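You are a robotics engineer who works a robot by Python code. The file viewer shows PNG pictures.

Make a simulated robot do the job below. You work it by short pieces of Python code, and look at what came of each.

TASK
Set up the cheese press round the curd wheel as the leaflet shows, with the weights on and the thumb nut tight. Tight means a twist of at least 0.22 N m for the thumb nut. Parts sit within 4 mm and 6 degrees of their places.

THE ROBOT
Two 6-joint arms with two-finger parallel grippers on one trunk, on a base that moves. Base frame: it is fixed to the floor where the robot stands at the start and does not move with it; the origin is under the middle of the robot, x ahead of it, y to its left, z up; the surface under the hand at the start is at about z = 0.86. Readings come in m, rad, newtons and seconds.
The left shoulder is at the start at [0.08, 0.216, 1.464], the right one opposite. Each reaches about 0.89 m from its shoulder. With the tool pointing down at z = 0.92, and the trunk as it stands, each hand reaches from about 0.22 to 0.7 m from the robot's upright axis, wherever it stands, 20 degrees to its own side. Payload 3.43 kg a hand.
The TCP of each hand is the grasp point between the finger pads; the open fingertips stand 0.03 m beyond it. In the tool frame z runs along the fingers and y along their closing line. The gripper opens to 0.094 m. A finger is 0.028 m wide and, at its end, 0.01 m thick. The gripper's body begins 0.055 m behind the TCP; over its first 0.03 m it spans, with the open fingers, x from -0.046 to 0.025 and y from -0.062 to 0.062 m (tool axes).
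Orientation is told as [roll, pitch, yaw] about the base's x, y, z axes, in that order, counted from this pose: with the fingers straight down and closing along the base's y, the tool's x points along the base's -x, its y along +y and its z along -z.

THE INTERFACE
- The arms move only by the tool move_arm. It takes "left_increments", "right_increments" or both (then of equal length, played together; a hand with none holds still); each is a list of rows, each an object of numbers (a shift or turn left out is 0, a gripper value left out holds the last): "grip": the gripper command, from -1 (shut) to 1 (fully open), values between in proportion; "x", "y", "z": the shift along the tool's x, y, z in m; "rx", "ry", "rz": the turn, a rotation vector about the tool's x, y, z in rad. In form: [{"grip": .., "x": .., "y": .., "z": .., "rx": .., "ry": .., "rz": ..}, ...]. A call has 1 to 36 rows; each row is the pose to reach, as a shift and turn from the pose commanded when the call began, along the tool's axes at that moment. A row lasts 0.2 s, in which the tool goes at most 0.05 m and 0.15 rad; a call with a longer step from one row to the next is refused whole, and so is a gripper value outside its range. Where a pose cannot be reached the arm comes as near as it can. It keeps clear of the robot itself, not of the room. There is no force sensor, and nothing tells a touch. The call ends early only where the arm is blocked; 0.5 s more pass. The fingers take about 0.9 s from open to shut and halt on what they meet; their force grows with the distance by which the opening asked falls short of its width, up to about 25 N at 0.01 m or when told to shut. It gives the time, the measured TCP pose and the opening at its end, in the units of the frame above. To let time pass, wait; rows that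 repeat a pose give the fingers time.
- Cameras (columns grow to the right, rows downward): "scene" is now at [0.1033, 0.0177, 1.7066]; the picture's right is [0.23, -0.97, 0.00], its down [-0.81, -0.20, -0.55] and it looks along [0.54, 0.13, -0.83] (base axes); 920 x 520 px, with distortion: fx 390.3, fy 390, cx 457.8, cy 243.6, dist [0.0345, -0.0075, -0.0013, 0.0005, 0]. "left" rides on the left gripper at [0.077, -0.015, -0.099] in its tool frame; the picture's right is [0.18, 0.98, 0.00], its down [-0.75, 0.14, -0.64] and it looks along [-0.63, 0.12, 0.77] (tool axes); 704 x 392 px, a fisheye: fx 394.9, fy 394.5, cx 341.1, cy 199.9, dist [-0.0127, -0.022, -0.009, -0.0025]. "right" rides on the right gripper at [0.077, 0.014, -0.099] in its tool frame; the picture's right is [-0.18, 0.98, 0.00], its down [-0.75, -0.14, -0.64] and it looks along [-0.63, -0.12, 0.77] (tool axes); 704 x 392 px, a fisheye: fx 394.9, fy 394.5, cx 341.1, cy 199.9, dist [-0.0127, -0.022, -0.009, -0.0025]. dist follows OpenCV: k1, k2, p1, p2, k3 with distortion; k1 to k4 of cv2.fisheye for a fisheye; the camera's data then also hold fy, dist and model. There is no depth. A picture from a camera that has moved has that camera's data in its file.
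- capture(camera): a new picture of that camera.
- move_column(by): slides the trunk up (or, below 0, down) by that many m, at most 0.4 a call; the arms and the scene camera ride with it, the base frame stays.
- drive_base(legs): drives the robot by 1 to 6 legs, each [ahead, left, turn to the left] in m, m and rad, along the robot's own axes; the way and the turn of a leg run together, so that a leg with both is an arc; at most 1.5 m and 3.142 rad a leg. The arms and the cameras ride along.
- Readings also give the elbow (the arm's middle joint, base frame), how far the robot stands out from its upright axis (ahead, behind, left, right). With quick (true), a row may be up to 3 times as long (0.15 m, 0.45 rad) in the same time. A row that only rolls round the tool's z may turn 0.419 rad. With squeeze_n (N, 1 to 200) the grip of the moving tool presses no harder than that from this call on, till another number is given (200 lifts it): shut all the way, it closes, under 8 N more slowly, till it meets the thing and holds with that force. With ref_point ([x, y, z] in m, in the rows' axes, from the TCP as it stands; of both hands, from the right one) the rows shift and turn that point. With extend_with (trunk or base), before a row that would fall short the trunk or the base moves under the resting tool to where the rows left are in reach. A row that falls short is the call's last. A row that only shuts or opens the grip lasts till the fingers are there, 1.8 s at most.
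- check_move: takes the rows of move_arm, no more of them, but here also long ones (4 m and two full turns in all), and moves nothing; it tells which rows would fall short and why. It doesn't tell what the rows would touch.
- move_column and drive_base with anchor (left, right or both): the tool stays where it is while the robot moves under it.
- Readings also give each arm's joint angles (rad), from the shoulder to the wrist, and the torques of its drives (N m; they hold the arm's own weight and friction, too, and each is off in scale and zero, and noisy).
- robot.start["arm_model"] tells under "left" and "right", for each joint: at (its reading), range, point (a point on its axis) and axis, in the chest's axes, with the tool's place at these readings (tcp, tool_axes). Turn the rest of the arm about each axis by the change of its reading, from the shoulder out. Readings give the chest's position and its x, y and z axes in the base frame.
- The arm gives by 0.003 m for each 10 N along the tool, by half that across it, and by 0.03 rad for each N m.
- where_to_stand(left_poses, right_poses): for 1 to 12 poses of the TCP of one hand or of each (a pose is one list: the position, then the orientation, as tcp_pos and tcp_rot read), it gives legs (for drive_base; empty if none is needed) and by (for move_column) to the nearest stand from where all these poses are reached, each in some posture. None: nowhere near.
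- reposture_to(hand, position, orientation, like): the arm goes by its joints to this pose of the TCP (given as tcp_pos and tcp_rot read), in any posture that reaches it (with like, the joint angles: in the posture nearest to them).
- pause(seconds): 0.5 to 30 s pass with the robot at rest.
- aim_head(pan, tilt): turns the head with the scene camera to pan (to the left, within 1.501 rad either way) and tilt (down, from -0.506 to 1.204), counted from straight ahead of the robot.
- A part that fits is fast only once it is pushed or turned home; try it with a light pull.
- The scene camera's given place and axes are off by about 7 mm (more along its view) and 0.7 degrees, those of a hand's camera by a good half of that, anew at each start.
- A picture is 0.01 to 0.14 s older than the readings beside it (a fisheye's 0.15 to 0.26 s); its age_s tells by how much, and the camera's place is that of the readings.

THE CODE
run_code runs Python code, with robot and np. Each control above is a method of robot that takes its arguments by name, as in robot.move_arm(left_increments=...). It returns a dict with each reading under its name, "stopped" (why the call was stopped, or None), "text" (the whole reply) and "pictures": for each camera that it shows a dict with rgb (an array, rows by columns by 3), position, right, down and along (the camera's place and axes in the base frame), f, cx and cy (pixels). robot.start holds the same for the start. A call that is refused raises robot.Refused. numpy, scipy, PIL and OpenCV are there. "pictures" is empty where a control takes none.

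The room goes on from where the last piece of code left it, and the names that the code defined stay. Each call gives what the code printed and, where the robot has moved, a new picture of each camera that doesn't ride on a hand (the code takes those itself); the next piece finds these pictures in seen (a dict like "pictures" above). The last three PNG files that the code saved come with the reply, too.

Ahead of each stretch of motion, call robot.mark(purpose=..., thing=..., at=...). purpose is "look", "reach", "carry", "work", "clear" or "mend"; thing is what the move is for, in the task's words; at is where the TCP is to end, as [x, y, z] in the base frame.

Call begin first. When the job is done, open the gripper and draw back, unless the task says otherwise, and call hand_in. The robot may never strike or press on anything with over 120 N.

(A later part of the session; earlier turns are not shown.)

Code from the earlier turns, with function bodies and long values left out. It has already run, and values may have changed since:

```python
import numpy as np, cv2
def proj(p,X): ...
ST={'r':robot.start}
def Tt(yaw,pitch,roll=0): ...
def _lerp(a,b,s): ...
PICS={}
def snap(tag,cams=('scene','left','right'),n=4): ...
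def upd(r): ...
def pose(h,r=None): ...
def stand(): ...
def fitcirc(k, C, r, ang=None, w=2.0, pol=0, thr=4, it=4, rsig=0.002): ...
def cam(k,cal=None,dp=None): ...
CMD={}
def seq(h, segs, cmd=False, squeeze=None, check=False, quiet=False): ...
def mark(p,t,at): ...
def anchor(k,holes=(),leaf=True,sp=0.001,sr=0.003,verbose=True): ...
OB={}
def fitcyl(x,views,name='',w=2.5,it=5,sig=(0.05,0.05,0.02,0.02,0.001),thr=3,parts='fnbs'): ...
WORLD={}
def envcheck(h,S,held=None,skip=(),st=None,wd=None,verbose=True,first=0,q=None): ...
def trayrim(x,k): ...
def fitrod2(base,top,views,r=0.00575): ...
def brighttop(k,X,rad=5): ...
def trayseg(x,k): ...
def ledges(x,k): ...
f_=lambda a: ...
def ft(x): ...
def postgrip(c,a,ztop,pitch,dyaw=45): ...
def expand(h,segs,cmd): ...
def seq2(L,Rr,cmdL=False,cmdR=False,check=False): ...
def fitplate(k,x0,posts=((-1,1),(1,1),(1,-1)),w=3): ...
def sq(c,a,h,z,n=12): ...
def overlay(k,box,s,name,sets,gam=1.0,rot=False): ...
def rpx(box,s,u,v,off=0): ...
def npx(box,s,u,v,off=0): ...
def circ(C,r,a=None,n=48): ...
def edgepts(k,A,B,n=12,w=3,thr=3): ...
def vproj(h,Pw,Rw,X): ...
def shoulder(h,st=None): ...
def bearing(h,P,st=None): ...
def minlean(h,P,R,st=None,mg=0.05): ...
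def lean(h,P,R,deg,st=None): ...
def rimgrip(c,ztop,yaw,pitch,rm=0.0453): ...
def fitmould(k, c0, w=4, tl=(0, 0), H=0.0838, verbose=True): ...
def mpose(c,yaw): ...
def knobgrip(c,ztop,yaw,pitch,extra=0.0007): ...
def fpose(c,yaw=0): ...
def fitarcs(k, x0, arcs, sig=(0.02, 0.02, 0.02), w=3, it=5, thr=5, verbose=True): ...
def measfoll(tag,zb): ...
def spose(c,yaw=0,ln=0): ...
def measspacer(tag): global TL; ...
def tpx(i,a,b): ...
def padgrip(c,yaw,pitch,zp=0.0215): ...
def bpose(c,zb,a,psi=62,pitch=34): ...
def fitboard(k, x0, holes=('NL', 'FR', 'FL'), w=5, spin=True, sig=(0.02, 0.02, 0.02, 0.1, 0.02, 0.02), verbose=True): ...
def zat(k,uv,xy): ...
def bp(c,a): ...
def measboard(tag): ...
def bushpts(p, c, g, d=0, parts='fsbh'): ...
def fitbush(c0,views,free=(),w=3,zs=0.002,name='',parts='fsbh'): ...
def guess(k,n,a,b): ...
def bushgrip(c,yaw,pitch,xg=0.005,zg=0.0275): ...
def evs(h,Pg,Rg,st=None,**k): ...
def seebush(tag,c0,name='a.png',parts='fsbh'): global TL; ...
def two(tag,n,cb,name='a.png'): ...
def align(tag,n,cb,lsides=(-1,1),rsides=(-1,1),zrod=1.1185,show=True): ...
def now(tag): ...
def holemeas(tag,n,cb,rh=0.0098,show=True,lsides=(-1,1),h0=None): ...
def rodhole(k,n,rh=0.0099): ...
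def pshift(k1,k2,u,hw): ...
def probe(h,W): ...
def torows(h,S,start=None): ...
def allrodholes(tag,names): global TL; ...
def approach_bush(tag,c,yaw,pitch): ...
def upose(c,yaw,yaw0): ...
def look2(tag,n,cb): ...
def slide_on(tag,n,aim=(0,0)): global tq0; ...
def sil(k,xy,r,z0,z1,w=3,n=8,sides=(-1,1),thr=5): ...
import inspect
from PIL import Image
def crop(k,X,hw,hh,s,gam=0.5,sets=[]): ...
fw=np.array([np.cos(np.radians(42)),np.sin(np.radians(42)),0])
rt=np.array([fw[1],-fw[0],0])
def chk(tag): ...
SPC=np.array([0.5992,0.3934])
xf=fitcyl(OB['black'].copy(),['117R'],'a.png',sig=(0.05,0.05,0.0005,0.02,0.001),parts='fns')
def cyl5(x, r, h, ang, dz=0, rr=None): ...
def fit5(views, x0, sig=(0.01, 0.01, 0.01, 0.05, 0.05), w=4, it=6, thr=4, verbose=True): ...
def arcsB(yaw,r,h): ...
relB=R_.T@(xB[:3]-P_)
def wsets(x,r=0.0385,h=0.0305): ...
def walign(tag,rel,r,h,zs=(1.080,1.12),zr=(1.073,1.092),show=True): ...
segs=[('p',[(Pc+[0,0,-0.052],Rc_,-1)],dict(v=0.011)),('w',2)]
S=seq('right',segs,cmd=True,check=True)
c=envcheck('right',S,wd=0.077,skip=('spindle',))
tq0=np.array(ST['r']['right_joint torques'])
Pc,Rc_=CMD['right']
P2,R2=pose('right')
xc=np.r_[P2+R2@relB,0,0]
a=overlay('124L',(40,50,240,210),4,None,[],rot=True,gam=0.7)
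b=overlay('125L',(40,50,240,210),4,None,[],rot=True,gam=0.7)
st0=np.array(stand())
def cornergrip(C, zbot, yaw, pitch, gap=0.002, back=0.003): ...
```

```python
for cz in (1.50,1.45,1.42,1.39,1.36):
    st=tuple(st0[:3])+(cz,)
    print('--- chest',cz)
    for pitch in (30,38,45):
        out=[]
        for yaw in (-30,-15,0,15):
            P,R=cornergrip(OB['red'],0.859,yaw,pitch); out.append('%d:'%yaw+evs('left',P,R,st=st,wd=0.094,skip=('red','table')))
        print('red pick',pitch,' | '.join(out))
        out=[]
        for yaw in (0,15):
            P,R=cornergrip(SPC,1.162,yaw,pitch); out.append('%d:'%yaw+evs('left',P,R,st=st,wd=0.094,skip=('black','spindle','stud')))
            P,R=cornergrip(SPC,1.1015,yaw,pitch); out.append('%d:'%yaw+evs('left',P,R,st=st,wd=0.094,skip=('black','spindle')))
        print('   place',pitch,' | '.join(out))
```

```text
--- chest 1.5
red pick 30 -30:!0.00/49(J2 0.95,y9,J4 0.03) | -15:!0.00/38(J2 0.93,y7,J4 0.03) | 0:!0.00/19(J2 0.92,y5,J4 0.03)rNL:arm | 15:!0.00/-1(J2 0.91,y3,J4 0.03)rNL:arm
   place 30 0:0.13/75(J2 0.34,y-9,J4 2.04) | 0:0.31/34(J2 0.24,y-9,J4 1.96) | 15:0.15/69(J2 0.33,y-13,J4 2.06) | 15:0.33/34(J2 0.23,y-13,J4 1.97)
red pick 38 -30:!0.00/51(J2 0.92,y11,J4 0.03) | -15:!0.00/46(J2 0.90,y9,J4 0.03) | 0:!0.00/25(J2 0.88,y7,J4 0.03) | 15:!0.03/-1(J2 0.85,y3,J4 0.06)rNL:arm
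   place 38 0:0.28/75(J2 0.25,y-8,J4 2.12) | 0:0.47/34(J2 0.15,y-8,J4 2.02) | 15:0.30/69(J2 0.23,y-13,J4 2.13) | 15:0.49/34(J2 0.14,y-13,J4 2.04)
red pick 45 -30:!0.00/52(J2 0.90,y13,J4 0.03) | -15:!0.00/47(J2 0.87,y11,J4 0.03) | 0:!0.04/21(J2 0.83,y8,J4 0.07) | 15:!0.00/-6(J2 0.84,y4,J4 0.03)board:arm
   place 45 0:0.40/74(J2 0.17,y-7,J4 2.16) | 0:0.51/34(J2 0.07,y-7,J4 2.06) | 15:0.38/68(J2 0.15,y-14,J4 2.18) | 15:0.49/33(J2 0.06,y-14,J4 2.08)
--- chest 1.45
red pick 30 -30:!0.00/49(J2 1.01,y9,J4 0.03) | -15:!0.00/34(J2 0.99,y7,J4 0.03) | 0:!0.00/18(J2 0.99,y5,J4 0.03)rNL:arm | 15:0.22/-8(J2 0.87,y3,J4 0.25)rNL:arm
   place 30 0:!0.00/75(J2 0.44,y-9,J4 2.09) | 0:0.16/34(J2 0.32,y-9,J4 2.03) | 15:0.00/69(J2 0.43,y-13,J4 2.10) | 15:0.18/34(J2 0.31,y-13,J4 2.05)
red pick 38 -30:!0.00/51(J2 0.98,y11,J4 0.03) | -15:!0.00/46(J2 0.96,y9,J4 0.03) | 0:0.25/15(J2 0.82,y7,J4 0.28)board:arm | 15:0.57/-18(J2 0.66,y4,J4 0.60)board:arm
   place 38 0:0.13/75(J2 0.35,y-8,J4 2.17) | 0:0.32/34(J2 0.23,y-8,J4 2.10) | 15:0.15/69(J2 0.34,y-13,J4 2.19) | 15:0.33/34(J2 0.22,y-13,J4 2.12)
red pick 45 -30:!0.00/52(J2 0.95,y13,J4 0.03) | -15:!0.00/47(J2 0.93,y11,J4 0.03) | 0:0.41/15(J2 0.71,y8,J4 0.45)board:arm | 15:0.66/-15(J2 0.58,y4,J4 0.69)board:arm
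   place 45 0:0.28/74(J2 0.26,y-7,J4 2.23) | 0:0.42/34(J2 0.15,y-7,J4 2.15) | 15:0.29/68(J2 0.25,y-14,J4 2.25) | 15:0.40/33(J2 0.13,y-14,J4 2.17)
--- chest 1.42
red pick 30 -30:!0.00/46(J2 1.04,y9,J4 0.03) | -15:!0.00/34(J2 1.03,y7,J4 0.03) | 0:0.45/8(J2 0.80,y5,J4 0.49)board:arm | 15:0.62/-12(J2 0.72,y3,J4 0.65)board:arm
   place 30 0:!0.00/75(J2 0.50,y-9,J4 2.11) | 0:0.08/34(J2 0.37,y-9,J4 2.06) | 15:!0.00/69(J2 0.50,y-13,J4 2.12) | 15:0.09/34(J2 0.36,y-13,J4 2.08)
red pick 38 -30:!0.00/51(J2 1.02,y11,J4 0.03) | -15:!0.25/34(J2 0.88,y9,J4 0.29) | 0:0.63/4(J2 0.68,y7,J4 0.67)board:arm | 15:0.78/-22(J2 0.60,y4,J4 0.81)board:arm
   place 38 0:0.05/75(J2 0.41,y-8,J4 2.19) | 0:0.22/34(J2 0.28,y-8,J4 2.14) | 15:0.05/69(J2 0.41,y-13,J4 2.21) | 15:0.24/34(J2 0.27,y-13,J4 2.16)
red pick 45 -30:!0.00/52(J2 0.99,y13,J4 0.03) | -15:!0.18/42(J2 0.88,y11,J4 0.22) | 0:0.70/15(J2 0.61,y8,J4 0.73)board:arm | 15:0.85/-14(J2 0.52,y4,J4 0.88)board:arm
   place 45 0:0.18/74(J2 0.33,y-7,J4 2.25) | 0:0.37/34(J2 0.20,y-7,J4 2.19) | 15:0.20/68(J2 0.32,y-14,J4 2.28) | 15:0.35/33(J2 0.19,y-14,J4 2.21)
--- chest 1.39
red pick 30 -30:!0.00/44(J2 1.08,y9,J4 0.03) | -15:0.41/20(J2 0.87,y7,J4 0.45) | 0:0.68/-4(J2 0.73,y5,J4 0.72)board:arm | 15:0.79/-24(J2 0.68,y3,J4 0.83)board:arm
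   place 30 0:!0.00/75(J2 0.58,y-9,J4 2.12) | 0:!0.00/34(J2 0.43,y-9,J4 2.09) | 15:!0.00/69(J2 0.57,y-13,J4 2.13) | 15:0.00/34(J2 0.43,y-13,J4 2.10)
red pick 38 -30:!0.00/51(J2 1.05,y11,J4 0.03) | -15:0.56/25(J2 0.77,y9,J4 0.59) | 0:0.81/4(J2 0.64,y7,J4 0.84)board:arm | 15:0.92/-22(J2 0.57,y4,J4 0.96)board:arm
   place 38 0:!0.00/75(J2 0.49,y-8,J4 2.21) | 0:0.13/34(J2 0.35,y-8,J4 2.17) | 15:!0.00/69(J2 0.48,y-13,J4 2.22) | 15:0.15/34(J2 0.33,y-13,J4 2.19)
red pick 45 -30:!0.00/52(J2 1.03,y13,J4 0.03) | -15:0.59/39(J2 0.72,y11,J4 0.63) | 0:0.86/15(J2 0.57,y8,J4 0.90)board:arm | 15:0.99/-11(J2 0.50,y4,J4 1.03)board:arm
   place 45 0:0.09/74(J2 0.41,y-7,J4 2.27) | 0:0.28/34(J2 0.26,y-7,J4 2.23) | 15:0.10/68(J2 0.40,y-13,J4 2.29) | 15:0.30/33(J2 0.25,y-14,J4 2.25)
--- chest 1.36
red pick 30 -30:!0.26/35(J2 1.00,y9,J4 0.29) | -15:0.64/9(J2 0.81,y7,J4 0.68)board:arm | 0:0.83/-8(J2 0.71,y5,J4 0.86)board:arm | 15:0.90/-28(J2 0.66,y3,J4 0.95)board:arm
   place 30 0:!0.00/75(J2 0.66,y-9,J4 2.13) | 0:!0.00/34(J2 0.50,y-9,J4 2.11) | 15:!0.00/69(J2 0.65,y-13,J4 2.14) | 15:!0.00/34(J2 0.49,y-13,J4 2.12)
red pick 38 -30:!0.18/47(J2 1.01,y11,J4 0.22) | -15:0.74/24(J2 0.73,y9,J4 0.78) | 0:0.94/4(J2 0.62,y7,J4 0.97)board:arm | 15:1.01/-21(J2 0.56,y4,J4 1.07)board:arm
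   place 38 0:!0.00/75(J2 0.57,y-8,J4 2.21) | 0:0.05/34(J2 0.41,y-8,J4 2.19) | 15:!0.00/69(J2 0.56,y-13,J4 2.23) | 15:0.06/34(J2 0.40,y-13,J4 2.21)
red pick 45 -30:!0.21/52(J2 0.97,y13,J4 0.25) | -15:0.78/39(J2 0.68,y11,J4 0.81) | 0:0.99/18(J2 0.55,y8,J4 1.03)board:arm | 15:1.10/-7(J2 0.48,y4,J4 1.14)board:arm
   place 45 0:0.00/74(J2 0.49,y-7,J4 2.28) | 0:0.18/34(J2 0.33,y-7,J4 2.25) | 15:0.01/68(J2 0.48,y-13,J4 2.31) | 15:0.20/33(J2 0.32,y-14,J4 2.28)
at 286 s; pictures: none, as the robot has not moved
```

```python
NUT=np.array([0.882,0.037])
for cz in (1.50,1.45,1.42,1.39,1.36):
    st=tuple(st0[:3])+(cz,)
    print('--- chest',cz)
    for pitch in (30,38,45):
        out=[]
        for yaw in (0,16,30,45):
            P,R=cornergrip(OB['green'],0.859,yaw,pitch); out.append('%d:'%yaw+evs('right',P,R,st=st,wd=0.08,skip=('green','table')))
        print('green pick',pitch,' | '.join(out))
        out=[]
        for yaw in (45,):
            P,R=cornergrip(SPC,1.162,yaw,pitch); out.append('%d:'%yaw+evs('right',P,R,st=st,wd=0.08,skip=('black','spindle','stud')))
            P,R=cornergrip(SPC,1.1155,yaw,pitch); out.append('%d:'%yaw+evs('right',P,R,st=st,wd=0.08,skip=('black','spindle')))
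        print('   place',pitch,' | '.join(out))
    print('nut',' | '.join('%d:'%y+evs('right',np.r_[NUT,0.893],Tt(y,0),st=st,wd=0.065,skip=('nut','table')) for y in (-30,0,30,60)))
print(WORLD['rack'],WORLD['nut'])
```

```text
--- chest 1.5
green pick 30 0:!0.00/33(J2 0.93,y-8,J4 0.03) | 16:!0.00/34(J2 0.93,y-11,J4 0.03) | 30:!0.00/36(J2 0.93,y-13,J4 0.03) | 45:!0.00/29(J2 0.94,y-15,J4 0.03)
   place 30 45:0.25/67(J2 0.51,y35,J4 1.75) | 45:0.37/32(J2 0.45,y35,J4 1.69)
green pick 38 0:!0.00/11(J2 0.89,y-7,J4 0.03)rack:hand | 16:!0.00/13(J2 0.88,y-11,J4 0.03)rack:hand | 30:!0.00/16(J2 0.89,y-14,J4 0.03)rack:hand | 45:!0.00/23(J2 0.90,y-17,J4 0.03)
   place 38 45:0.39/67(J2 0.42,y37,J4 1.83) | 45:0.51/32(J2 0.36,y37,J4 1.77)
green pick 45 0:!0.08/-5(J2 0.82,y-6,J4 0.11)rack:hand | 16:!0.13/-5(J2 0.78,y-10,J4 0.17)rack:hand | 30:!0.10/-2(J2 0.81,y-14,J4 0.13)rack:hand | 45:!0.00/10(J2 0.87,y-18,J4 0.03)rack:hand
   place 45 45:0.52/68(J2 0.35,y38,J4 1.89) | 45:0.65/32(J2 0.29,y38,J4 1.82)
nut -30:!0.00/13(J2 0.96,y-12,J4 0.03)rack:fing/held | 0:!0.00/35(J2 0.96,y-12,J4 0.03) | 30:!0.00/13(J2 0.96,y-12,J4 0.03)rack:fing/held | 60:!0.00/1(J2 0.96,y-12,J4 0.03)rack:fing/held
--- chest 1.45
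green pick 30 0:!0.00/33(J2 0.99,y-8,J4 0.03) | 16:!0.00/34(J2 0.98,y-11,J4 0.03) | 30:!0.00/36(J2 0.99,y-13,J4 0.03) | 45:!0.00/29(J2 1.00,y-15,J4 0.03)
   place 30 45:0.13/67(J2 0.59,y35,J4 1.79) | 45:0.25/32(J2 0.52,y35,J4 1.75)
green pick 38 0:!0.10/11(J2 0.90,y-7,J4 0.13)rack:hand | 16:!0.27/13(J2 0.82,y-10,J4 0.31)rack:hand | 30:!0.13/16(J2 0.88,y-14,J4 0.17)rack:hand | 45:!0.00/23(J2 0.96,y-17,J4 0.03)
   place 38 45:0.26/67(J2 0.51,y37,J4 1.88) | 45:0.38/32(J2 0.43,y37,J4 1.84)
green pick 45 0:!0.18/-5(J2 0.82,y-6,J4 0.22)rack:hand | 16:0.38/-5(J2 0.73,y-10,J4 0.41)rack:hand | 30:!0.18/-2(J2 0.82,y-15,J4 0.22)rack:hand | 45:!0.00/10(J2 0.92,y-18,J4 0.03)rack:hand
   place 45 45:0.38/68(J2 0.43,y38,J4 1.95) | 45:0.51/32(J2 0.35,y38,J4 1.90)
nut -30:!0.06/13(J2 0.99,y-12,J4 0.09)rack:fing/held | 0:!0.06/35(J2 0.99,y-12,J4 0.09) | 30:!0.06/13(J2 0.99,y-12,J4 0.09)rack:fing/held | 60:!0.06/1(J2 0.99,y-12,J4 0.09)rack:fing/held
--- chest 1.42
green pick 30 0:!0.12/33(J2 0.97,y-8,J4 0.16) | 16:!0.25/34(J2 0.90,y-11,J4 0.28) | 30:!0.11/36(J2 0.97,y-13,J4 0.15) | 45:!0.00/29(J2 1.03,y-15,J4 0.03)
   place 30 45:0.06/67(J2 0.65,y35,J4 1.81) | 45:0.17/32(J2 0.56,y35,J4 1.78)
green pick 38 0:0.46/11(J2 0.77,y-7,J4 0.49)rack:hand | 16:0.56/13(J2 0.72,y-10,J4 0.60)rack:hand | 30:0.49/16(J2 0.75,y-14,J4 0.53)rack:hand | 45:!0.07/23(J2 0.96,y-17,J4 0.11)
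   place 38 45:0.18/67(J2 0.56,y37,J4 1.90) | 45:0.30/32(J2 0.48,y37,J4 1.87)
green pick 45 0:0.59/-5(J2 0.67,y-6,J4 0.63)rack:hand | 16:0.68/-5(J2 0.62,y-10,J4 0.72)rack:hand | 30:0.62/-2(J2 0.65,y-15,J4 0.66)rack:hand | 45:0.28/10(J2 0.83,y-18,J4 0.32)rack:hand
   place 45 45:0.30/68(J2 0.48,y38,J4 1.98) | 45:0.43/32(J2 0.40,y38,J4 1.93)
nut -30:0.51/13(J2 0.82,y-12,J4 0.55)rack:fing/held | 0:0.51/35(J2 0.82,y-12,J4 0.55) | 30:0.51/13(J2 0.82,y-12,J4 0.55)rack:fing/held | 60:0.51/1(J2 0.82,y-12,J4 0.55)rack:fing/held
--- chest 1.39
green pick 30 0:0.47/33(J2 0.84,y-8,J4 0.51) | 16:0.55/34(J2 0.80,y-11,J4 0.59) | 30:0.50/36(J2 0.83,y-13,J4 0.54) | 45:!0.18/29(J2 0.99,y-15,J4 0.22)
   place 30 45:!0.00/67(J2 0.71,y35,J4 1.81) | 45:0.10/32(J2 0.62,y35,J4 1.80)
green pick 38 0:0.69/11(J2 0.70,y-7,J4 0.73)rack:hand | 16:0.76/13(J2 0.66,y-10,J4 0.79)rack:hand | 30:0.71/16(J2 0.69,y-14,J4 0.75)rack:hand | 45:0.54/23(J2 0.78,y-17,J4 0.57)
   place 38 45:0.11/67(J2 0.62,y37,J4 1.92) | 45:0.22/32(J2 0.53,y37,J4 1.89)
green pick 45 0:0.79/-5(J2 0.62,y-6,J4 0.82)rack:hand | 16:0.85/-5(J2 0.58,y-10,J4 0.89)rack:hand | 30:0.81/-2(J2 0.60,y-15,J4 0.84)rack:hand | 45:0.63/10(J2 0.70,y-18,J4 0.67)rack:hand
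   place 45 45:0.23/68(J2 0.55,y38,J4 1.99) | 45:0.35/32(J2 0.45,y38,J4 1.96)
nut -30:0.50/13(J2 0.77,y-12,J4 0.74)rack:fing/held | 0:0.50/35(J2 0.77,y-12,J4 0.74) | 30:0.50/13(J2 0.77,y-12,J4 0.74)rack:fing/held | 60:0.50/1(J2 0.77,y-12,J4 0.74)rack:fing/held
--- chest 1.36
green pick 30 0:0.68/33(J2 0.79,y-8,J4 0.71) | 16:0.73/34(J2 0.76,y-11,J4 0.77) | 30:0.69/36(J2 0.78,y-13,J4 0.73) | 45:0.55/29(J2 0.85,y-15,J4 0.59)
   place 30 45:!0.00/67(J2 0.77,y35,J4 1.81) | 45:0.03/32(J2 0.67,y35,J4 1.81)
green pick 38 0:0.84/11(J2 0.67,y-7,J4 0.88)rack:hand | 16:0.90/13(J2 0.64,y-10,J4 0.93)rack:hand | 30:0.86/16(J2 0.66,y-14,J4 0.89)rack:hand | 45:0.72/23(J2 0.73,y-17,J4 0.76)
   place 38 45:0.04/67(J2 0.69,y37,J4 1.92) | 45:0.15/32(J2 0.59,y37,J4 1.91)
green pick 45 0:0.93/-5(J2 0.59,y-6,J4 0.96)rack:hand | 16:0.98/-5(J2 0.56,y-10,J4 1.02)rack:hand | 30:0.94/-2(J2 0.58,y-15,J4 0.98)rack:hand | 45:0.80/10(J2 0.66,y-18,J4 0.84)rack:hand
   place 45 45:0.16/68(J2 0.61,y38,J4 2.00) | 45:0.27/32(J2 0.51,y38,J4 1.98)
nut -30:0.39/13(J2 0.75,y-12,J4 0.87)rack:fing/held | 0:0.39/35(J2 0.75,y-12,J4 0.87) | 30:0.39/13(J2 0.75,y-12,J4 0.87)rack:fing/held | 60:0.39/1(J2 0.75,y-12,J4 0.87)rack:fing/held
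('b', array([0.803, 0.013, 0.879]), array([0.028, 0.086, 0.021]), array([[1., 0., 0.],
       [0., 1., 0.],
       [0., 0., 1.]])) ('c', (0.882, 0.037, 0.876, 0.02, 0.86))
at 286 s; pictures: none, as the robot has not moved
```

```python
WORLD['stud']=('c',(0.5995,0.394,1.154,0.005,1.13)); WORLD['spindle']=('c',(0.5995,0.394,1.133,0.0097,1.06))
for cz in (1.41,1.40):
    st=tuple(st0[:3])+(cz,)
    for pitch in (42,45):
        print(cz,pitch,' | '.join('%d:'%yaw+evs('left',*cornergrip(OB['red'],0.859,yaw,pitch),st=st,wd=0.094,skip=('red','table')) for yaw in (-14,-10,-6)),'place',evs('left',*cornergrip(SPC,1.162,5,pitch),st=st,wd=0.094,skip=('black','spindle','stud')))
    for pitch in (34,36):
        print(cz,pitch,' | '.join('%d:'%yaw+evs('right',*cornergrip(OB['green'],0.859,yaw,pitch),st=st,wd=0.08,skip=('green','table')) for yaw in (20,28,35)),'place',evs('right',*cornergrip(SPC,1.162,45,pitch),st=st,wd=0.08,skip=('black','spindle','stud')))
Pc,Rc_=CMD['right']
segsR=[('g',1.0),('p',[(Pc+[0,0,0.025],Rc_,1.0),(Pc-0.04*fw+[0,0,0.07],Rc_,1.0),(np.array([0.63,0.23,1.19]),Tt(38,31),0.85),(np.array([0.83,0.08,1.13]),Tt(28,35),0.7)],dict(v=0.04,wv=0.11,blend=0.04))]
S=seq('right',segsR,cmd=True,check=True); envcheck('right',S,first=1)
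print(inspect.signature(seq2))
```

```text
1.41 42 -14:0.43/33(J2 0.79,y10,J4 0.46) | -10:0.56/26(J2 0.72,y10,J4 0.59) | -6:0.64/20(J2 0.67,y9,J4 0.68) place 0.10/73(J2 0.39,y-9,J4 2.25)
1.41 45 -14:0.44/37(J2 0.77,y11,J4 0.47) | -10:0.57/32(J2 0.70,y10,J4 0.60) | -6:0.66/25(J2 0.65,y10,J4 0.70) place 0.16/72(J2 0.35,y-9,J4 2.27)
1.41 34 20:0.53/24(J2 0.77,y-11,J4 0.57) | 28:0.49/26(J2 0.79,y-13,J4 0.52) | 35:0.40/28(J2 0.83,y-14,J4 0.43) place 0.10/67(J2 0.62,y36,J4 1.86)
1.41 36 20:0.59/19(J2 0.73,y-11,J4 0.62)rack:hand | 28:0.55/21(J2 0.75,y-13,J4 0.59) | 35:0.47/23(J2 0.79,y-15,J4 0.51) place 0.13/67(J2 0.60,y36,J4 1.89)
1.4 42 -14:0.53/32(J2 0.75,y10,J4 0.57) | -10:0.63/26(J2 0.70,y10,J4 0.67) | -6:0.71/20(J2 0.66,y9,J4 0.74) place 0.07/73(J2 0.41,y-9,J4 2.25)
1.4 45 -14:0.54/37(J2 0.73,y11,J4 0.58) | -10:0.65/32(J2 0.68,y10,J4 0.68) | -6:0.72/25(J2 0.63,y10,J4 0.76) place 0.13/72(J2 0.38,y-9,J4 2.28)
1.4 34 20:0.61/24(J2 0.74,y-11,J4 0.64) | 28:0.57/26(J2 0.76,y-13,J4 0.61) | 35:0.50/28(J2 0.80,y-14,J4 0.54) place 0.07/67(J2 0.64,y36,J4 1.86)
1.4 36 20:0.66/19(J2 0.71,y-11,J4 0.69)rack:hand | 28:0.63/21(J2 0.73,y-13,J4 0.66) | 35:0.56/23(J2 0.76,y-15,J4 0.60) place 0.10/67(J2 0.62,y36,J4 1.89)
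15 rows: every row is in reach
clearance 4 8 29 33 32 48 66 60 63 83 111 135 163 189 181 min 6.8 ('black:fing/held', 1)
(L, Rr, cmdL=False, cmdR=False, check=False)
at 286 s; pictures: scene
```

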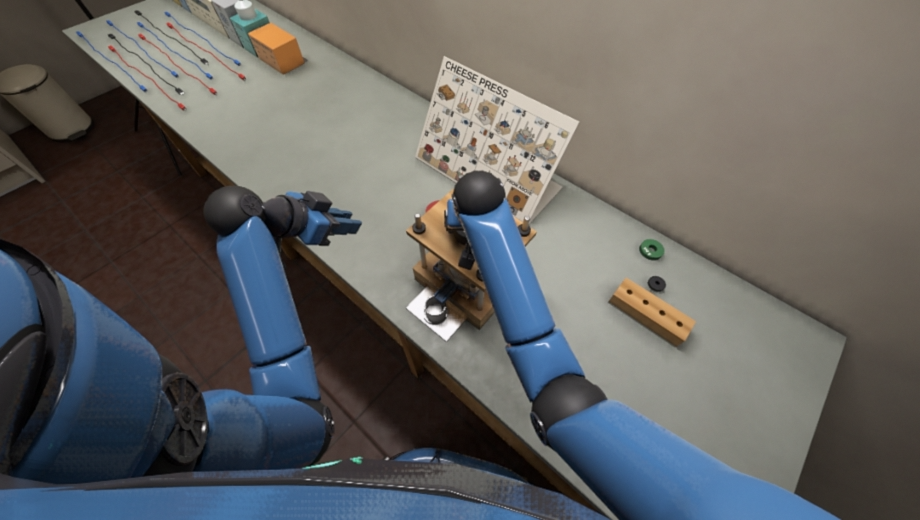

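```python
mark('clear','1000 g weight',[0.83,0.08,1.13])
seq('right',segsR,cmd=True)
snap('126'); anchor('126L')
overlay('126L',(40,50,240,260),4,'b.png',[],rot=True,gam=0.7)
overlay('126R',(0,0,704,392),2,'a.png',[],rot=True,gam=0.7)
print(pose('left'),CMD['left'],stand())
```

```text
right 15 rows t 290.7 at [0.8318 0.0815 1.1315] err mm [1.8 1.5 1.5] rot mrad [-3.9  6.3 -3.4] w 0.08 tq [-0.34, 14.56, -0.51, 7.05, 0.02, 0.68, -0.01] chest z 1.5028
126L anchored on 6 [] [ 0.7 -0.2  0.7  0.1  3.9 -0.5] res px 0.15
(array([0.4127, 0.5614, 1.14  ]), array([[-0.7397,  0.069 ,  0.6693],
       [ 0.0504,  0.9976, -0.0471],
       [-0.671 , -0.0011, -0.7415]])) (array([0.415, 0.562, 1.14 ]), array([[-0.7413,  0.0698,  0.6675],
       [ 0.0518,  0.9976, -0.0467],
       [-0.6691, -0.    , -0.7431]])) (0.1358, 0.0435, np.float64(0.4789869845252712), 1.5028)
at 291 s; pictures: scene, b.png, a.png
```

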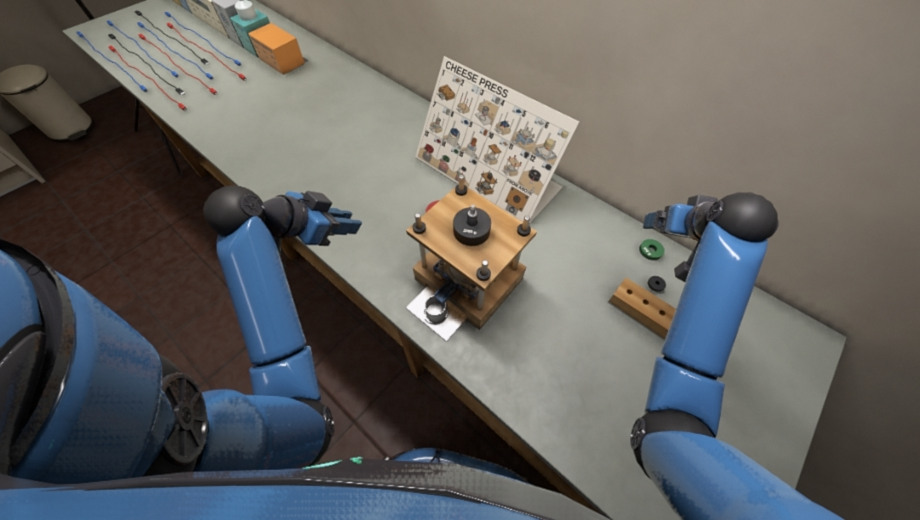

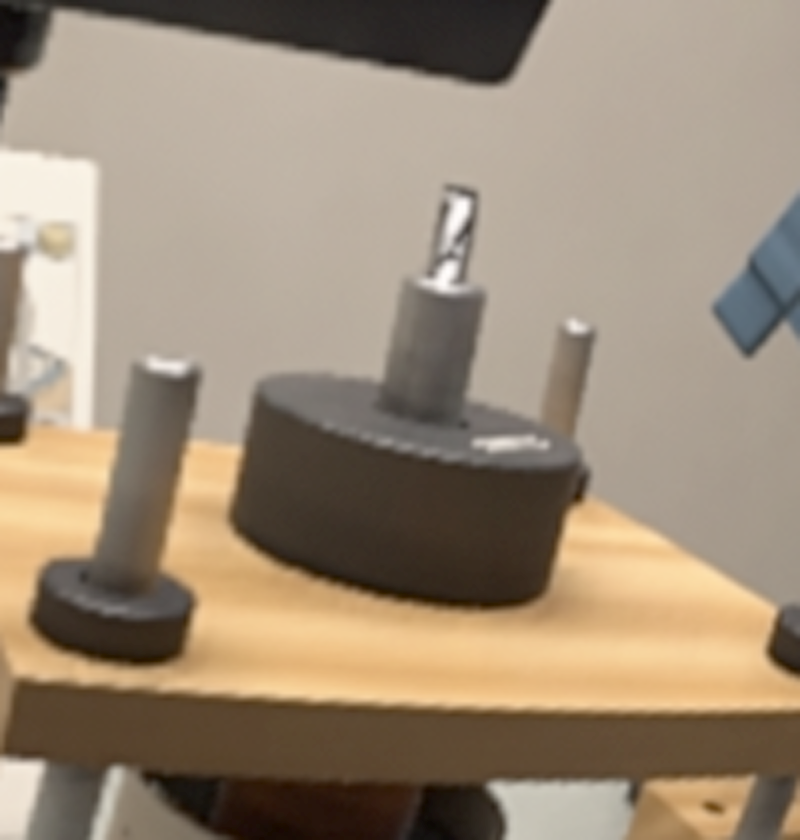

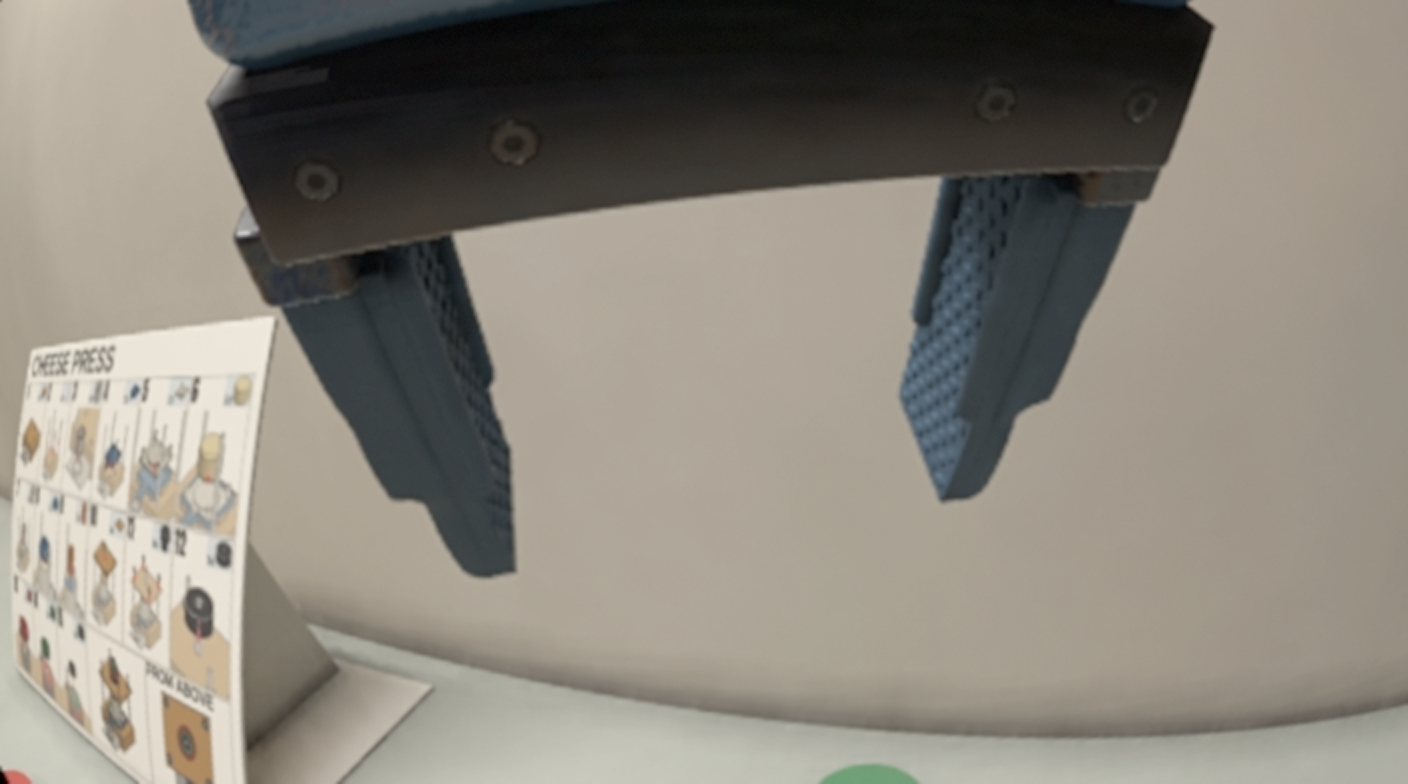

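```python
st1=tuple(stand()[:3])+(1.41,); dz=1.41-stand()[3]
PL,RL=CMD['left']; PR,RR=CMD['right']
print(evs('left',PL+[0,0,dz],RL,st=st1,wd=0.02),evs('right',PR+[0,0,dz],RR,st=st1,wd=0.08), ST['r']['left_elbow'],ST['r']['right_elbow'])
PgR,RgR=cornergrip(OB['red'],0.859,-10,45); PgG,RgG=cornergrip(OB['green'],0.859,26,35)
fL=np.array([np.cos(np.radians(-10)),np.sin(np.radians(-10)),0]); fG=np.array([np.cos(np.radians(26)),np.sin(np.radians(26)),0])
PhR=PgR+[0,0,0.035]-0.015*fL; PhG=PgG+[0,0,0.035]-0.012*fG
def lin(P0,R0_,W,n=5):
    S=[]; a=(P0,R0_,0)
    for w in W:
        for s in np.linspace(0,1,n+1)[1:]: S.append(_lerp(a,w,s))
        a=w
    return S
WL=[(np.array([0.54,0.62,1.0]),Tt(-9,44),1.0),(PhR,RgR,1.0)]
envcheck('left',lin(PL+[0,0,dz],RL,WL+[(PgR,RgR,1.0)]),st=st1,wd=0.094,skip=('red','table'))
WR=[(PhG,RgG,0.7)]
envcheck('right',lin(PR+[0,0,dz],RR,WR+[(PgG,RgG,0.7)]),st=st1,wd=0.08,skip=('green','table'))
print(PgR,PgG)
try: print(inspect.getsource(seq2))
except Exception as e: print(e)
```

```text
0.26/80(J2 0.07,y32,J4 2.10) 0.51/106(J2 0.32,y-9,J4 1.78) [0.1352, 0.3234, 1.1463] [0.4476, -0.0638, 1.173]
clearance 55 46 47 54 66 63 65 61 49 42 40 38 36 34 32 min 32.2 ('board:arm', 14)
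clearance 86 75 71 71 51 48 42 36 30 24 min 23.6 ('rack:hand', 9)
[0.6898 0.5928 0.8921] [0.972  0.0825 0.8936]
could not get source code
at 291 s; pictures: none, as the robot has not moved
```

```python
mark('reach','500 g weight',PgR)
z0=stand()[3]
r=robot.move_column(by=float(dz)); upd(r); print(r['stopped'],stand())
dzz=stand()[3]-z0
print(pose('left')[0],pose('right')[0],CMD['left'][0],CMD['right'][0])
if abs(CMD['right'][0][2]-PR[2])<1e-6:
    CMD['left']=(PL+[0,0,dz],RL); CMD['right']=(PR+[0,0,dz],RR)
segL=[('p',WL,dict(v=0.04,wv=0.11,blend=0.05)),('w',2)]
segR=[('p',WR,dict(v=0.03,wv=0.11,blend=0.05)),('w',2)]
print(seq2(segL,segR,cmdL=True,cmdR=True,check=True) is None)
```

```text
None (0.1356, 0.0442, np.float64(0.4789869845252712), 1.4141)
[0.4133 0.5628 1.0469] [0.8319 0.0807 1.0398] [0.415 0.562 1.14 ] [0.83 0.08 1.13]
11 rows: every row is in reach
False
at 292 s; pictures: scene
```

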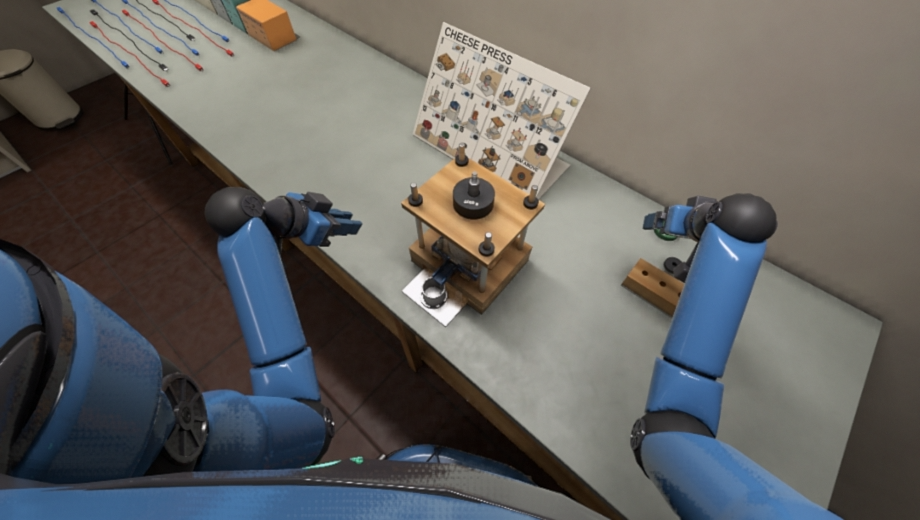

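```python
snap('127',('scene','right'))
seq2(segL,segR,cmdL=True,cmdR=True)
snap('128')
def cs(x): return [(circ((x[0],x[1],x[2]),x[3],n=40),(255,255,0)),(circ((x[0],x[1],x[4]),x[3],n=40),(0,255,255)),(circ((x[0],x[1],x[2]),0.0106,n=20),(255,255,0))]
overlay('128L',(100,0,600,300),2.5 if False else 3,'a.png',cs(OB['red']),rot=True,gam=0.8)
overlay('128R',(100,0,600,300),3,'b.png',cs(OB['green']),rot=True,gam=0.8);
```

```text
left 11 rows t 294.7 at [0.6742 0.595  0.9266] err mm [-0.8 -0.4 -0.5] rot mrad [-3.6 -0.3  3. ] w 0.0926 tq [0.48, 18.61, 0.28, 8.04, 0.58, 0.4, 0.02]
right 11 rows t 294.7 at [0.9606 0.0773 0.931 ] err mm [-0.6  0.1  2.4] rot mrad [-3.5  6.5  4.6] w 0.08 tq [-0.1, 19.07, -0.4, 7.5, 0.16, 0.66, -0.03]
at 295 s; pictures: scene, a.png, b.png
```

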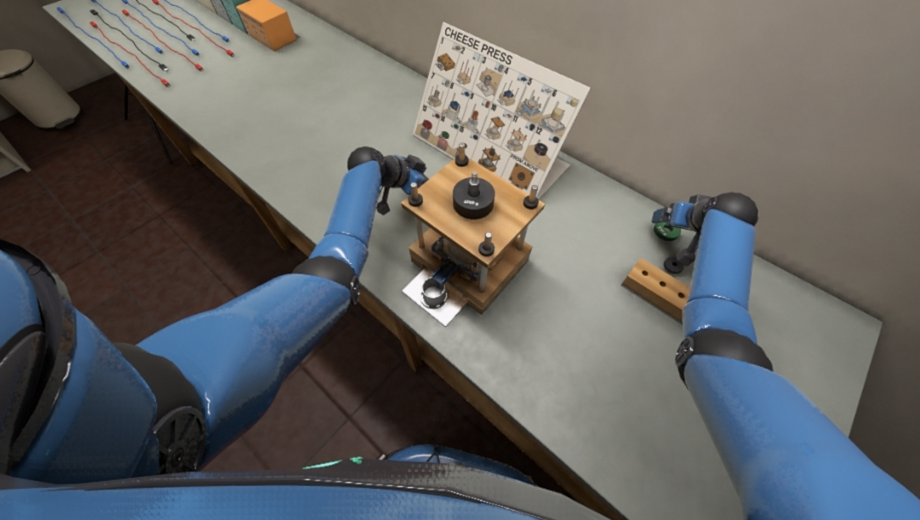

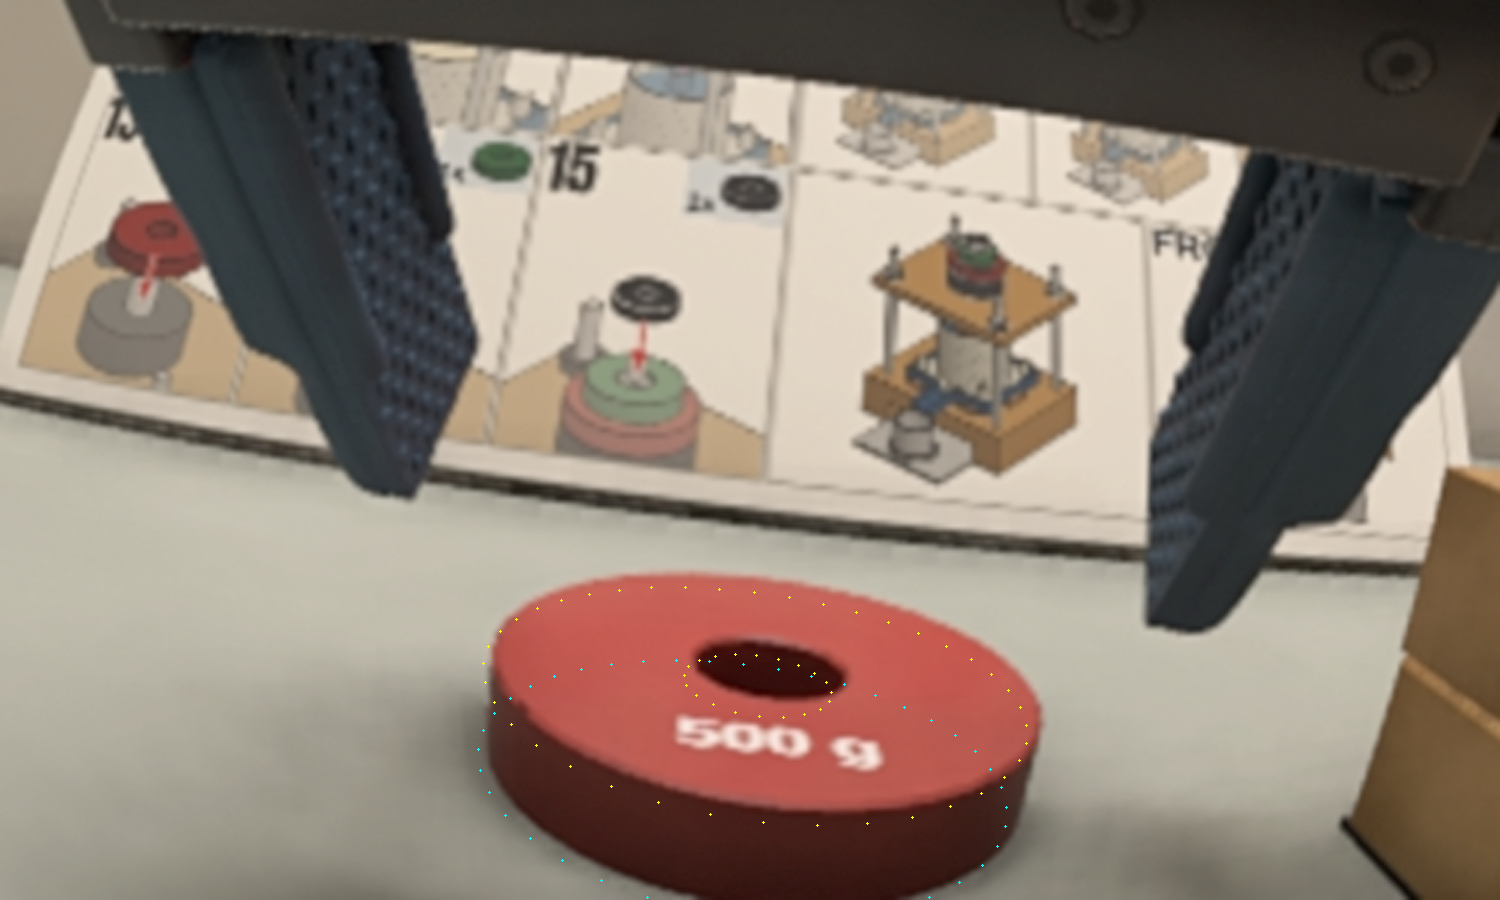

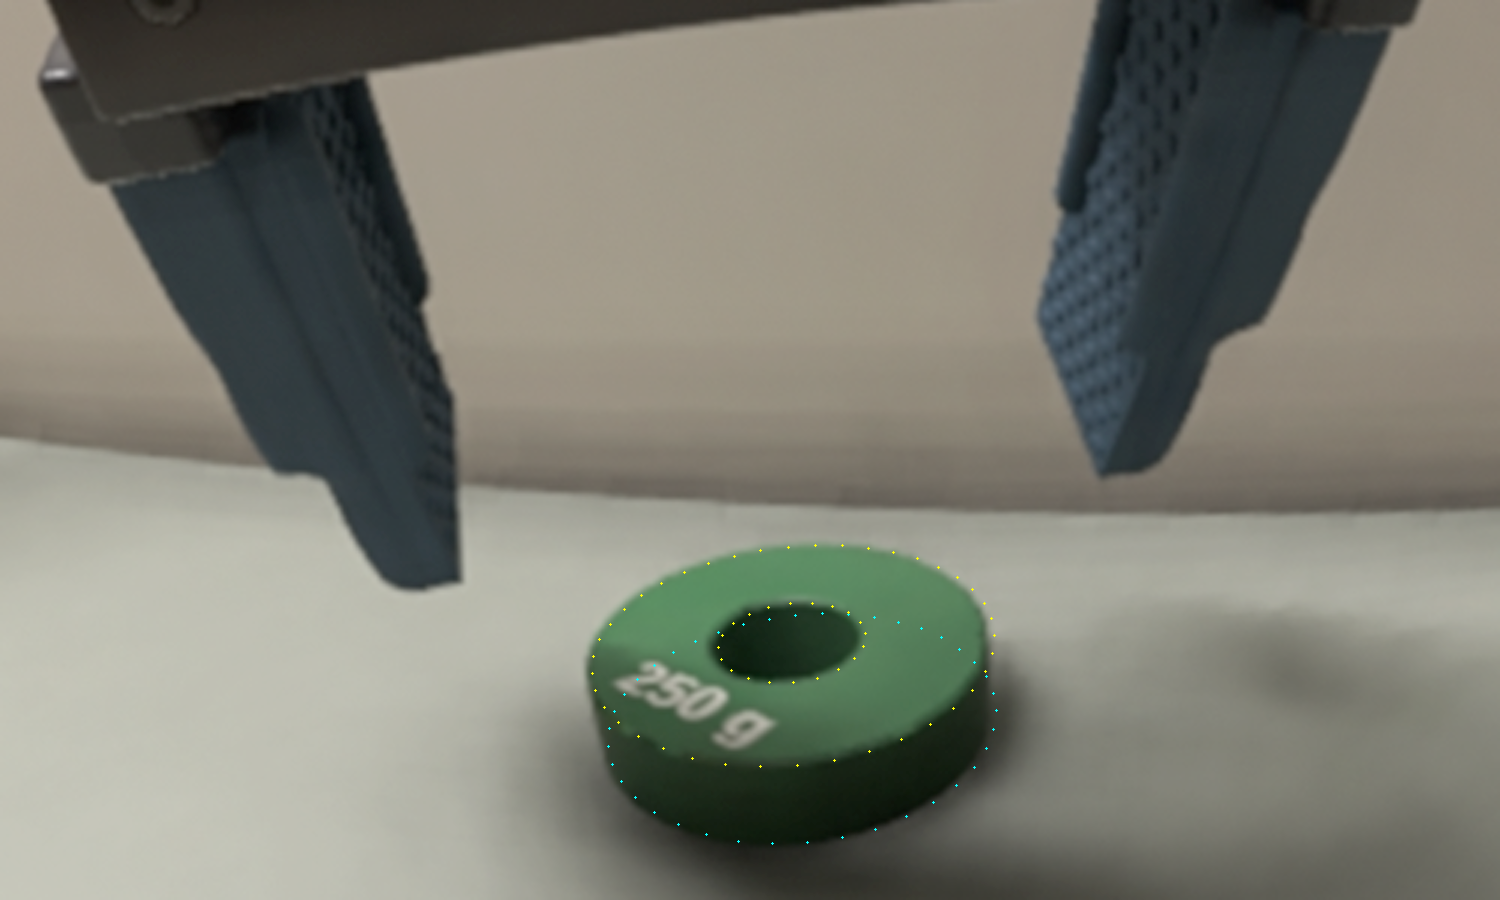

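```python
xR=fit5([('128L',arcsB(-10,0.0388,0.014))],np.r_[0.7055,0.589,0.8745,0,0],sig=(0.01,0.01,0.01,0.005,0.005),w=5)
xR1=fitcyl(np.r_[xR[:3],0.0388,xR[2]-0.014],['128L'],'',sig=(0.05,0.05,0.02,0.0003,0.02),parts='fnbs')
xG=fit5([('128R',arcsB(26,0.0289,0.0135))],np.r_[0.9795,0.087,0.8727,0,0],sig=(0.01,0.01,0.01,0.005,0.005),w=5)
xG1=fitcyl(np.r_[xG[:3],0.0289,xG[2]-0.0135],['128R'],'',sig=(0.05,0.05,0.02,0.0003,0.02),parts='fnbs')
a=overlay('128L',(330,140,445,265),7,None,[],rot=True,gam=0.8); b=overlay('128L',(215,140,330,265),7,None,[],rot=True,gam=0.8)
Image.fromarray(np.hstack([a,b])).save('a.png')
overlay('127R',(200,0,500,150),4,'b.png',[],rot=True,gam=0.7)
u=proj(cam('127S') if '127S' in PICS else cam('127s'),np.r_[NUT,0.87]); print(u)
```

```text
[0.7015 0.5891 0.8757] tilt deg [-0.2 -0.1] rms 0.25 [21, 23, 16, 30]
         [0.7021 0.5891 0.8754 0.0388 0.8611] rms 0.25 [('128L', 61)]
[0.9783 0.0867 0.8738] tilt deg [-0.2  0.3] rms 0.19 [21, 18, 22, 30]
         [0.9797 0.0873 0.8729 0.0289 0.8588] rms 0.2 [('128R', 63)]
[669.0977 266.2567]
at 295 s; pictures: a.png, b.png
```

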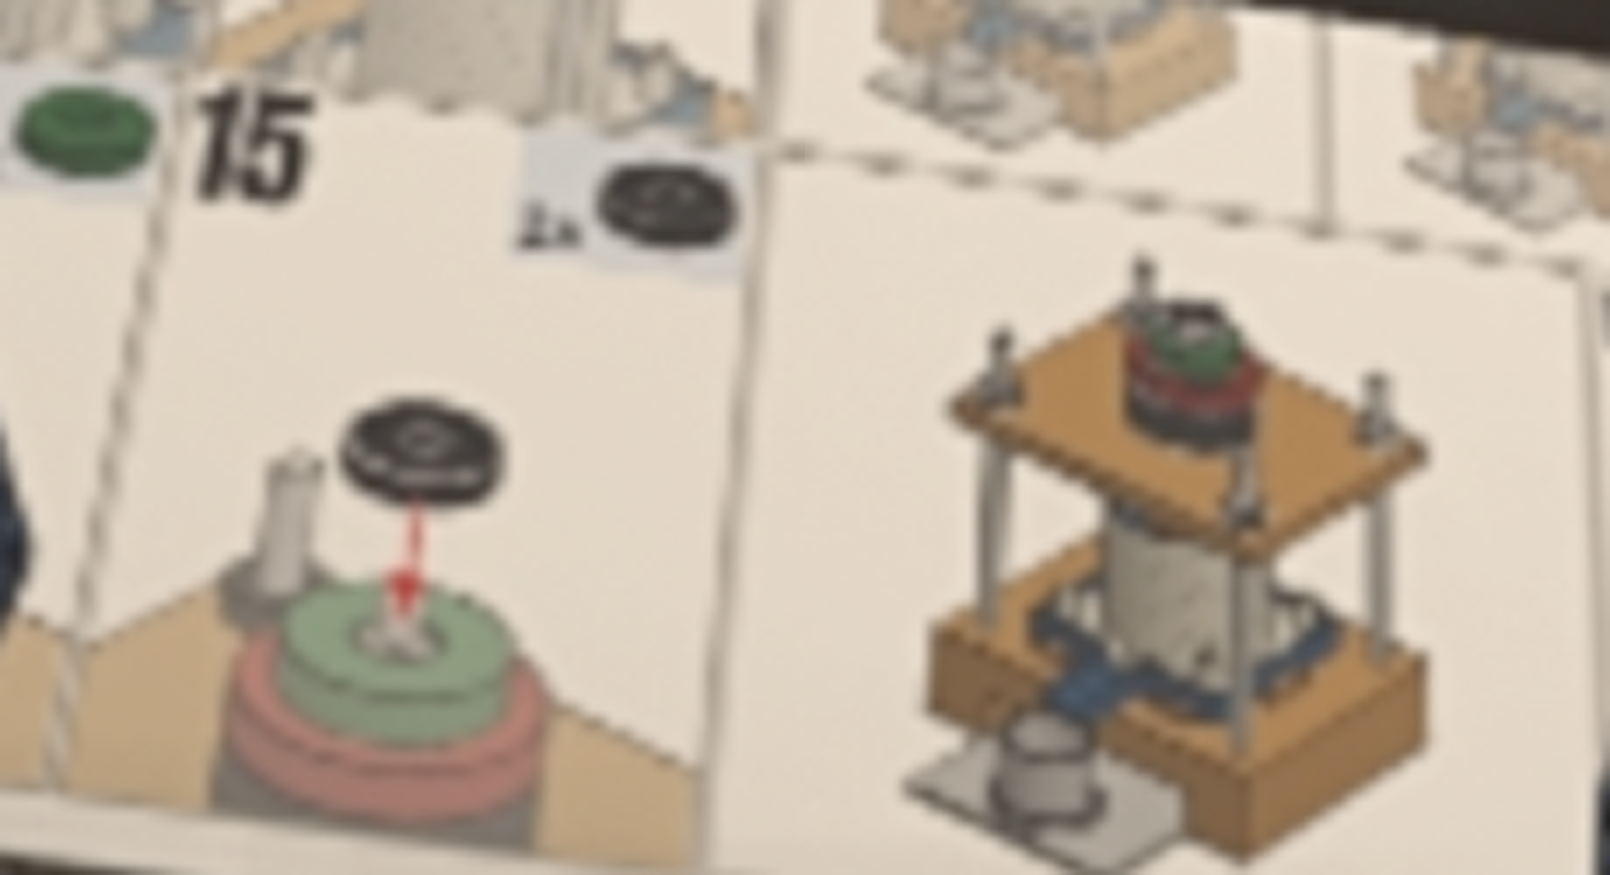

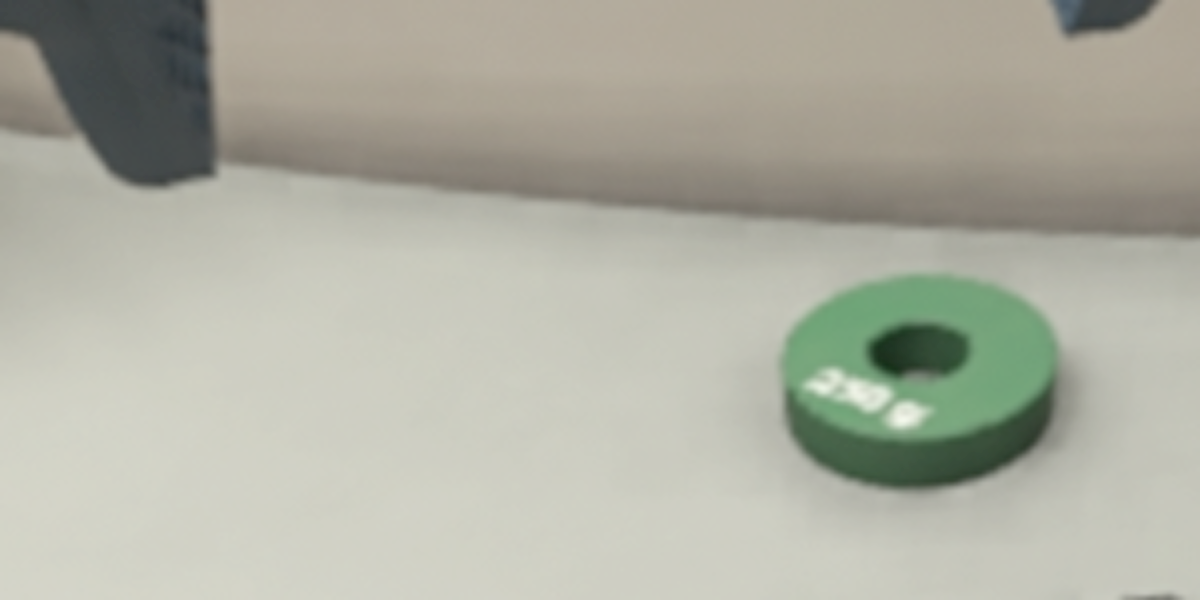

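```python
for k,x,r_ in (('117R',np.r_[xf[:3]],xf[3]),('128L',xR1[:3],0.0388),('128R',xG1[:3],0.0289)):
    b=fitcirc(k,x,0.0106,pol=1); yaw={'117R':42,'128L':-10,'128R':26}[k]
    print(k,'bore',np.round(b['c'],4),round(b['r'],5),round(b['rms'],2),'ratio',b['r']/r_)
print([k for k in PICS if k.endswith('L')][-40:])
xR2=fitcyl(np.r_[xR1[:3],0.0392,0.859],['128L'],'',sig=(0.05,0.05,0.02,0.02,0.0001),parts='fnbs')
```

```text
117R bore [0.4936 0.1897 0.8904] 0.01071 0.22 ratio 0.2792487535147437
128L bore [0.7023 0.589  0.8754] 0.01057 0.39 ratio 0.27239078015762236
128R bore [0.9797 0.0873 0.8729] 0.01065 0.21 ratio 0.36846366200138453
['81L', '82L', '83L', '84L', '85L', '86L', '87L', '88L', '91L', '92L', '93L', '94L', '95L', '96L', '99L', '100L', '100bL', '101L', '102L', '103L', '106L', '107L', '107bL', '108L', '109L', '110L', '111L', '112L', '113L', '114L', '115L', '116L', '117L', '121L', '122L', '123L', '124L', '125L', '126L', '128L']
         [0.7061 0.5887 0.8737 0.0398 0.859 ] rms 0.25 [('128L', 61)]
at 295 s; pictures: none, as the robot has not moved
```

```python
OB['red']=np.array([0.7040,0.5889,0.8745,0.0392,0.860]); OB['green']=np.array([0.9797,0.0873,0.8729,0.0290,0.8588])
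PgR,RgR=cornergrip(OB['red'],0.860,-10,45,gap=0.0025,back=0.001); PgG,RgG=cornergrip(OB['green'],0.859,26,35,gap=0.0025,back=0.002)
eL=np.array([-0.0005,-0.0003,0]); eR=np.array([-0.0005,0,0.0015])
segL=[('p',[(PgR-eL+[0,0,0.018]-0.002*fL,RgR,1.0),(PgR-eL,RgR,1.0)],dict(v=0.014,blend=0.01)),('w',2)]
segR=[('p',[(PgG-eR+[0,0,0.018]-0.002*fG,RgG,0.65),(PgG-eR,RgG,0.6)],dict(v=0.014,blend=0.01)),('w',2)]
seq2(segL,segR,cmdL=True,cmdR=True)
snap('129',('left','right'))
xR3=fitcyl(OB['red'].copy(),['129L'],'',sig=(0.05,0.05,0.02,0.0001,0.02),parts='fnb',w=4); xG3=fitcyl(OB['green'].copy(),['129R'],'',sig=(0.05,0.05,0.02,0.0001,0.02),parts='fnbs',w=4)
for h,x,f in (('left',xR3,fL),('right',xG3,fG)):
    P,R=pose(h); c=P+R@np.array([0.014,0,0.03]); d=np.r_[x[:2],x[4]]-c; print(h,'centre beyond corner',round(d@f*1000,1),'left',round(d@R[:,1]*1000,1),'corner above bottom',round(-d[2]*1000,1))
a=overlay('129L',(150,30,550,230),3,None,cs(xR3),rot=True,gam=0.8); b=overlay('129R',(150,30,550,230),3,None,cs(xG3),rot=True,gam=0.8)
Image.fromarray(np.vstack([a,b])).save('a.png')
```

```text
left 7 rows t 296.2 at [0.6915 0.5919 0.8921] err mm [-0.9  0.5 -1.6] rot mrad [-1.   1.7  3. ] w 0.0926 tq [0.41, 19.58, 0.28, 7.5, 0.52, 0.24, 0.03]
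right 7 rows t 296.2 at [0.9735 0.0834 0.8942] err mm [ 0.2 -0.5  1.6] rot mrad [ 0.6 -1.  -1.7] w 0.0759 tq [0.01, 20.28, -0.11, 7.31, 0.03, 0.54, 0.02]
         [0.7042 0.5894 0.8735 0.0392 0.8588] rms 0.22 [('129L', 44)]
         [0.9814 0.0864 0.8726 0.029  0.8575] rms 0.29 [('129R', 45)]
left centre beyond corner 1.7 left -0.3 corner above bottom 2.2
right centre beyond corner 2.7 left -0.8 corner above bottom 4.1
at 296 s; pictures: scene, a.png
```

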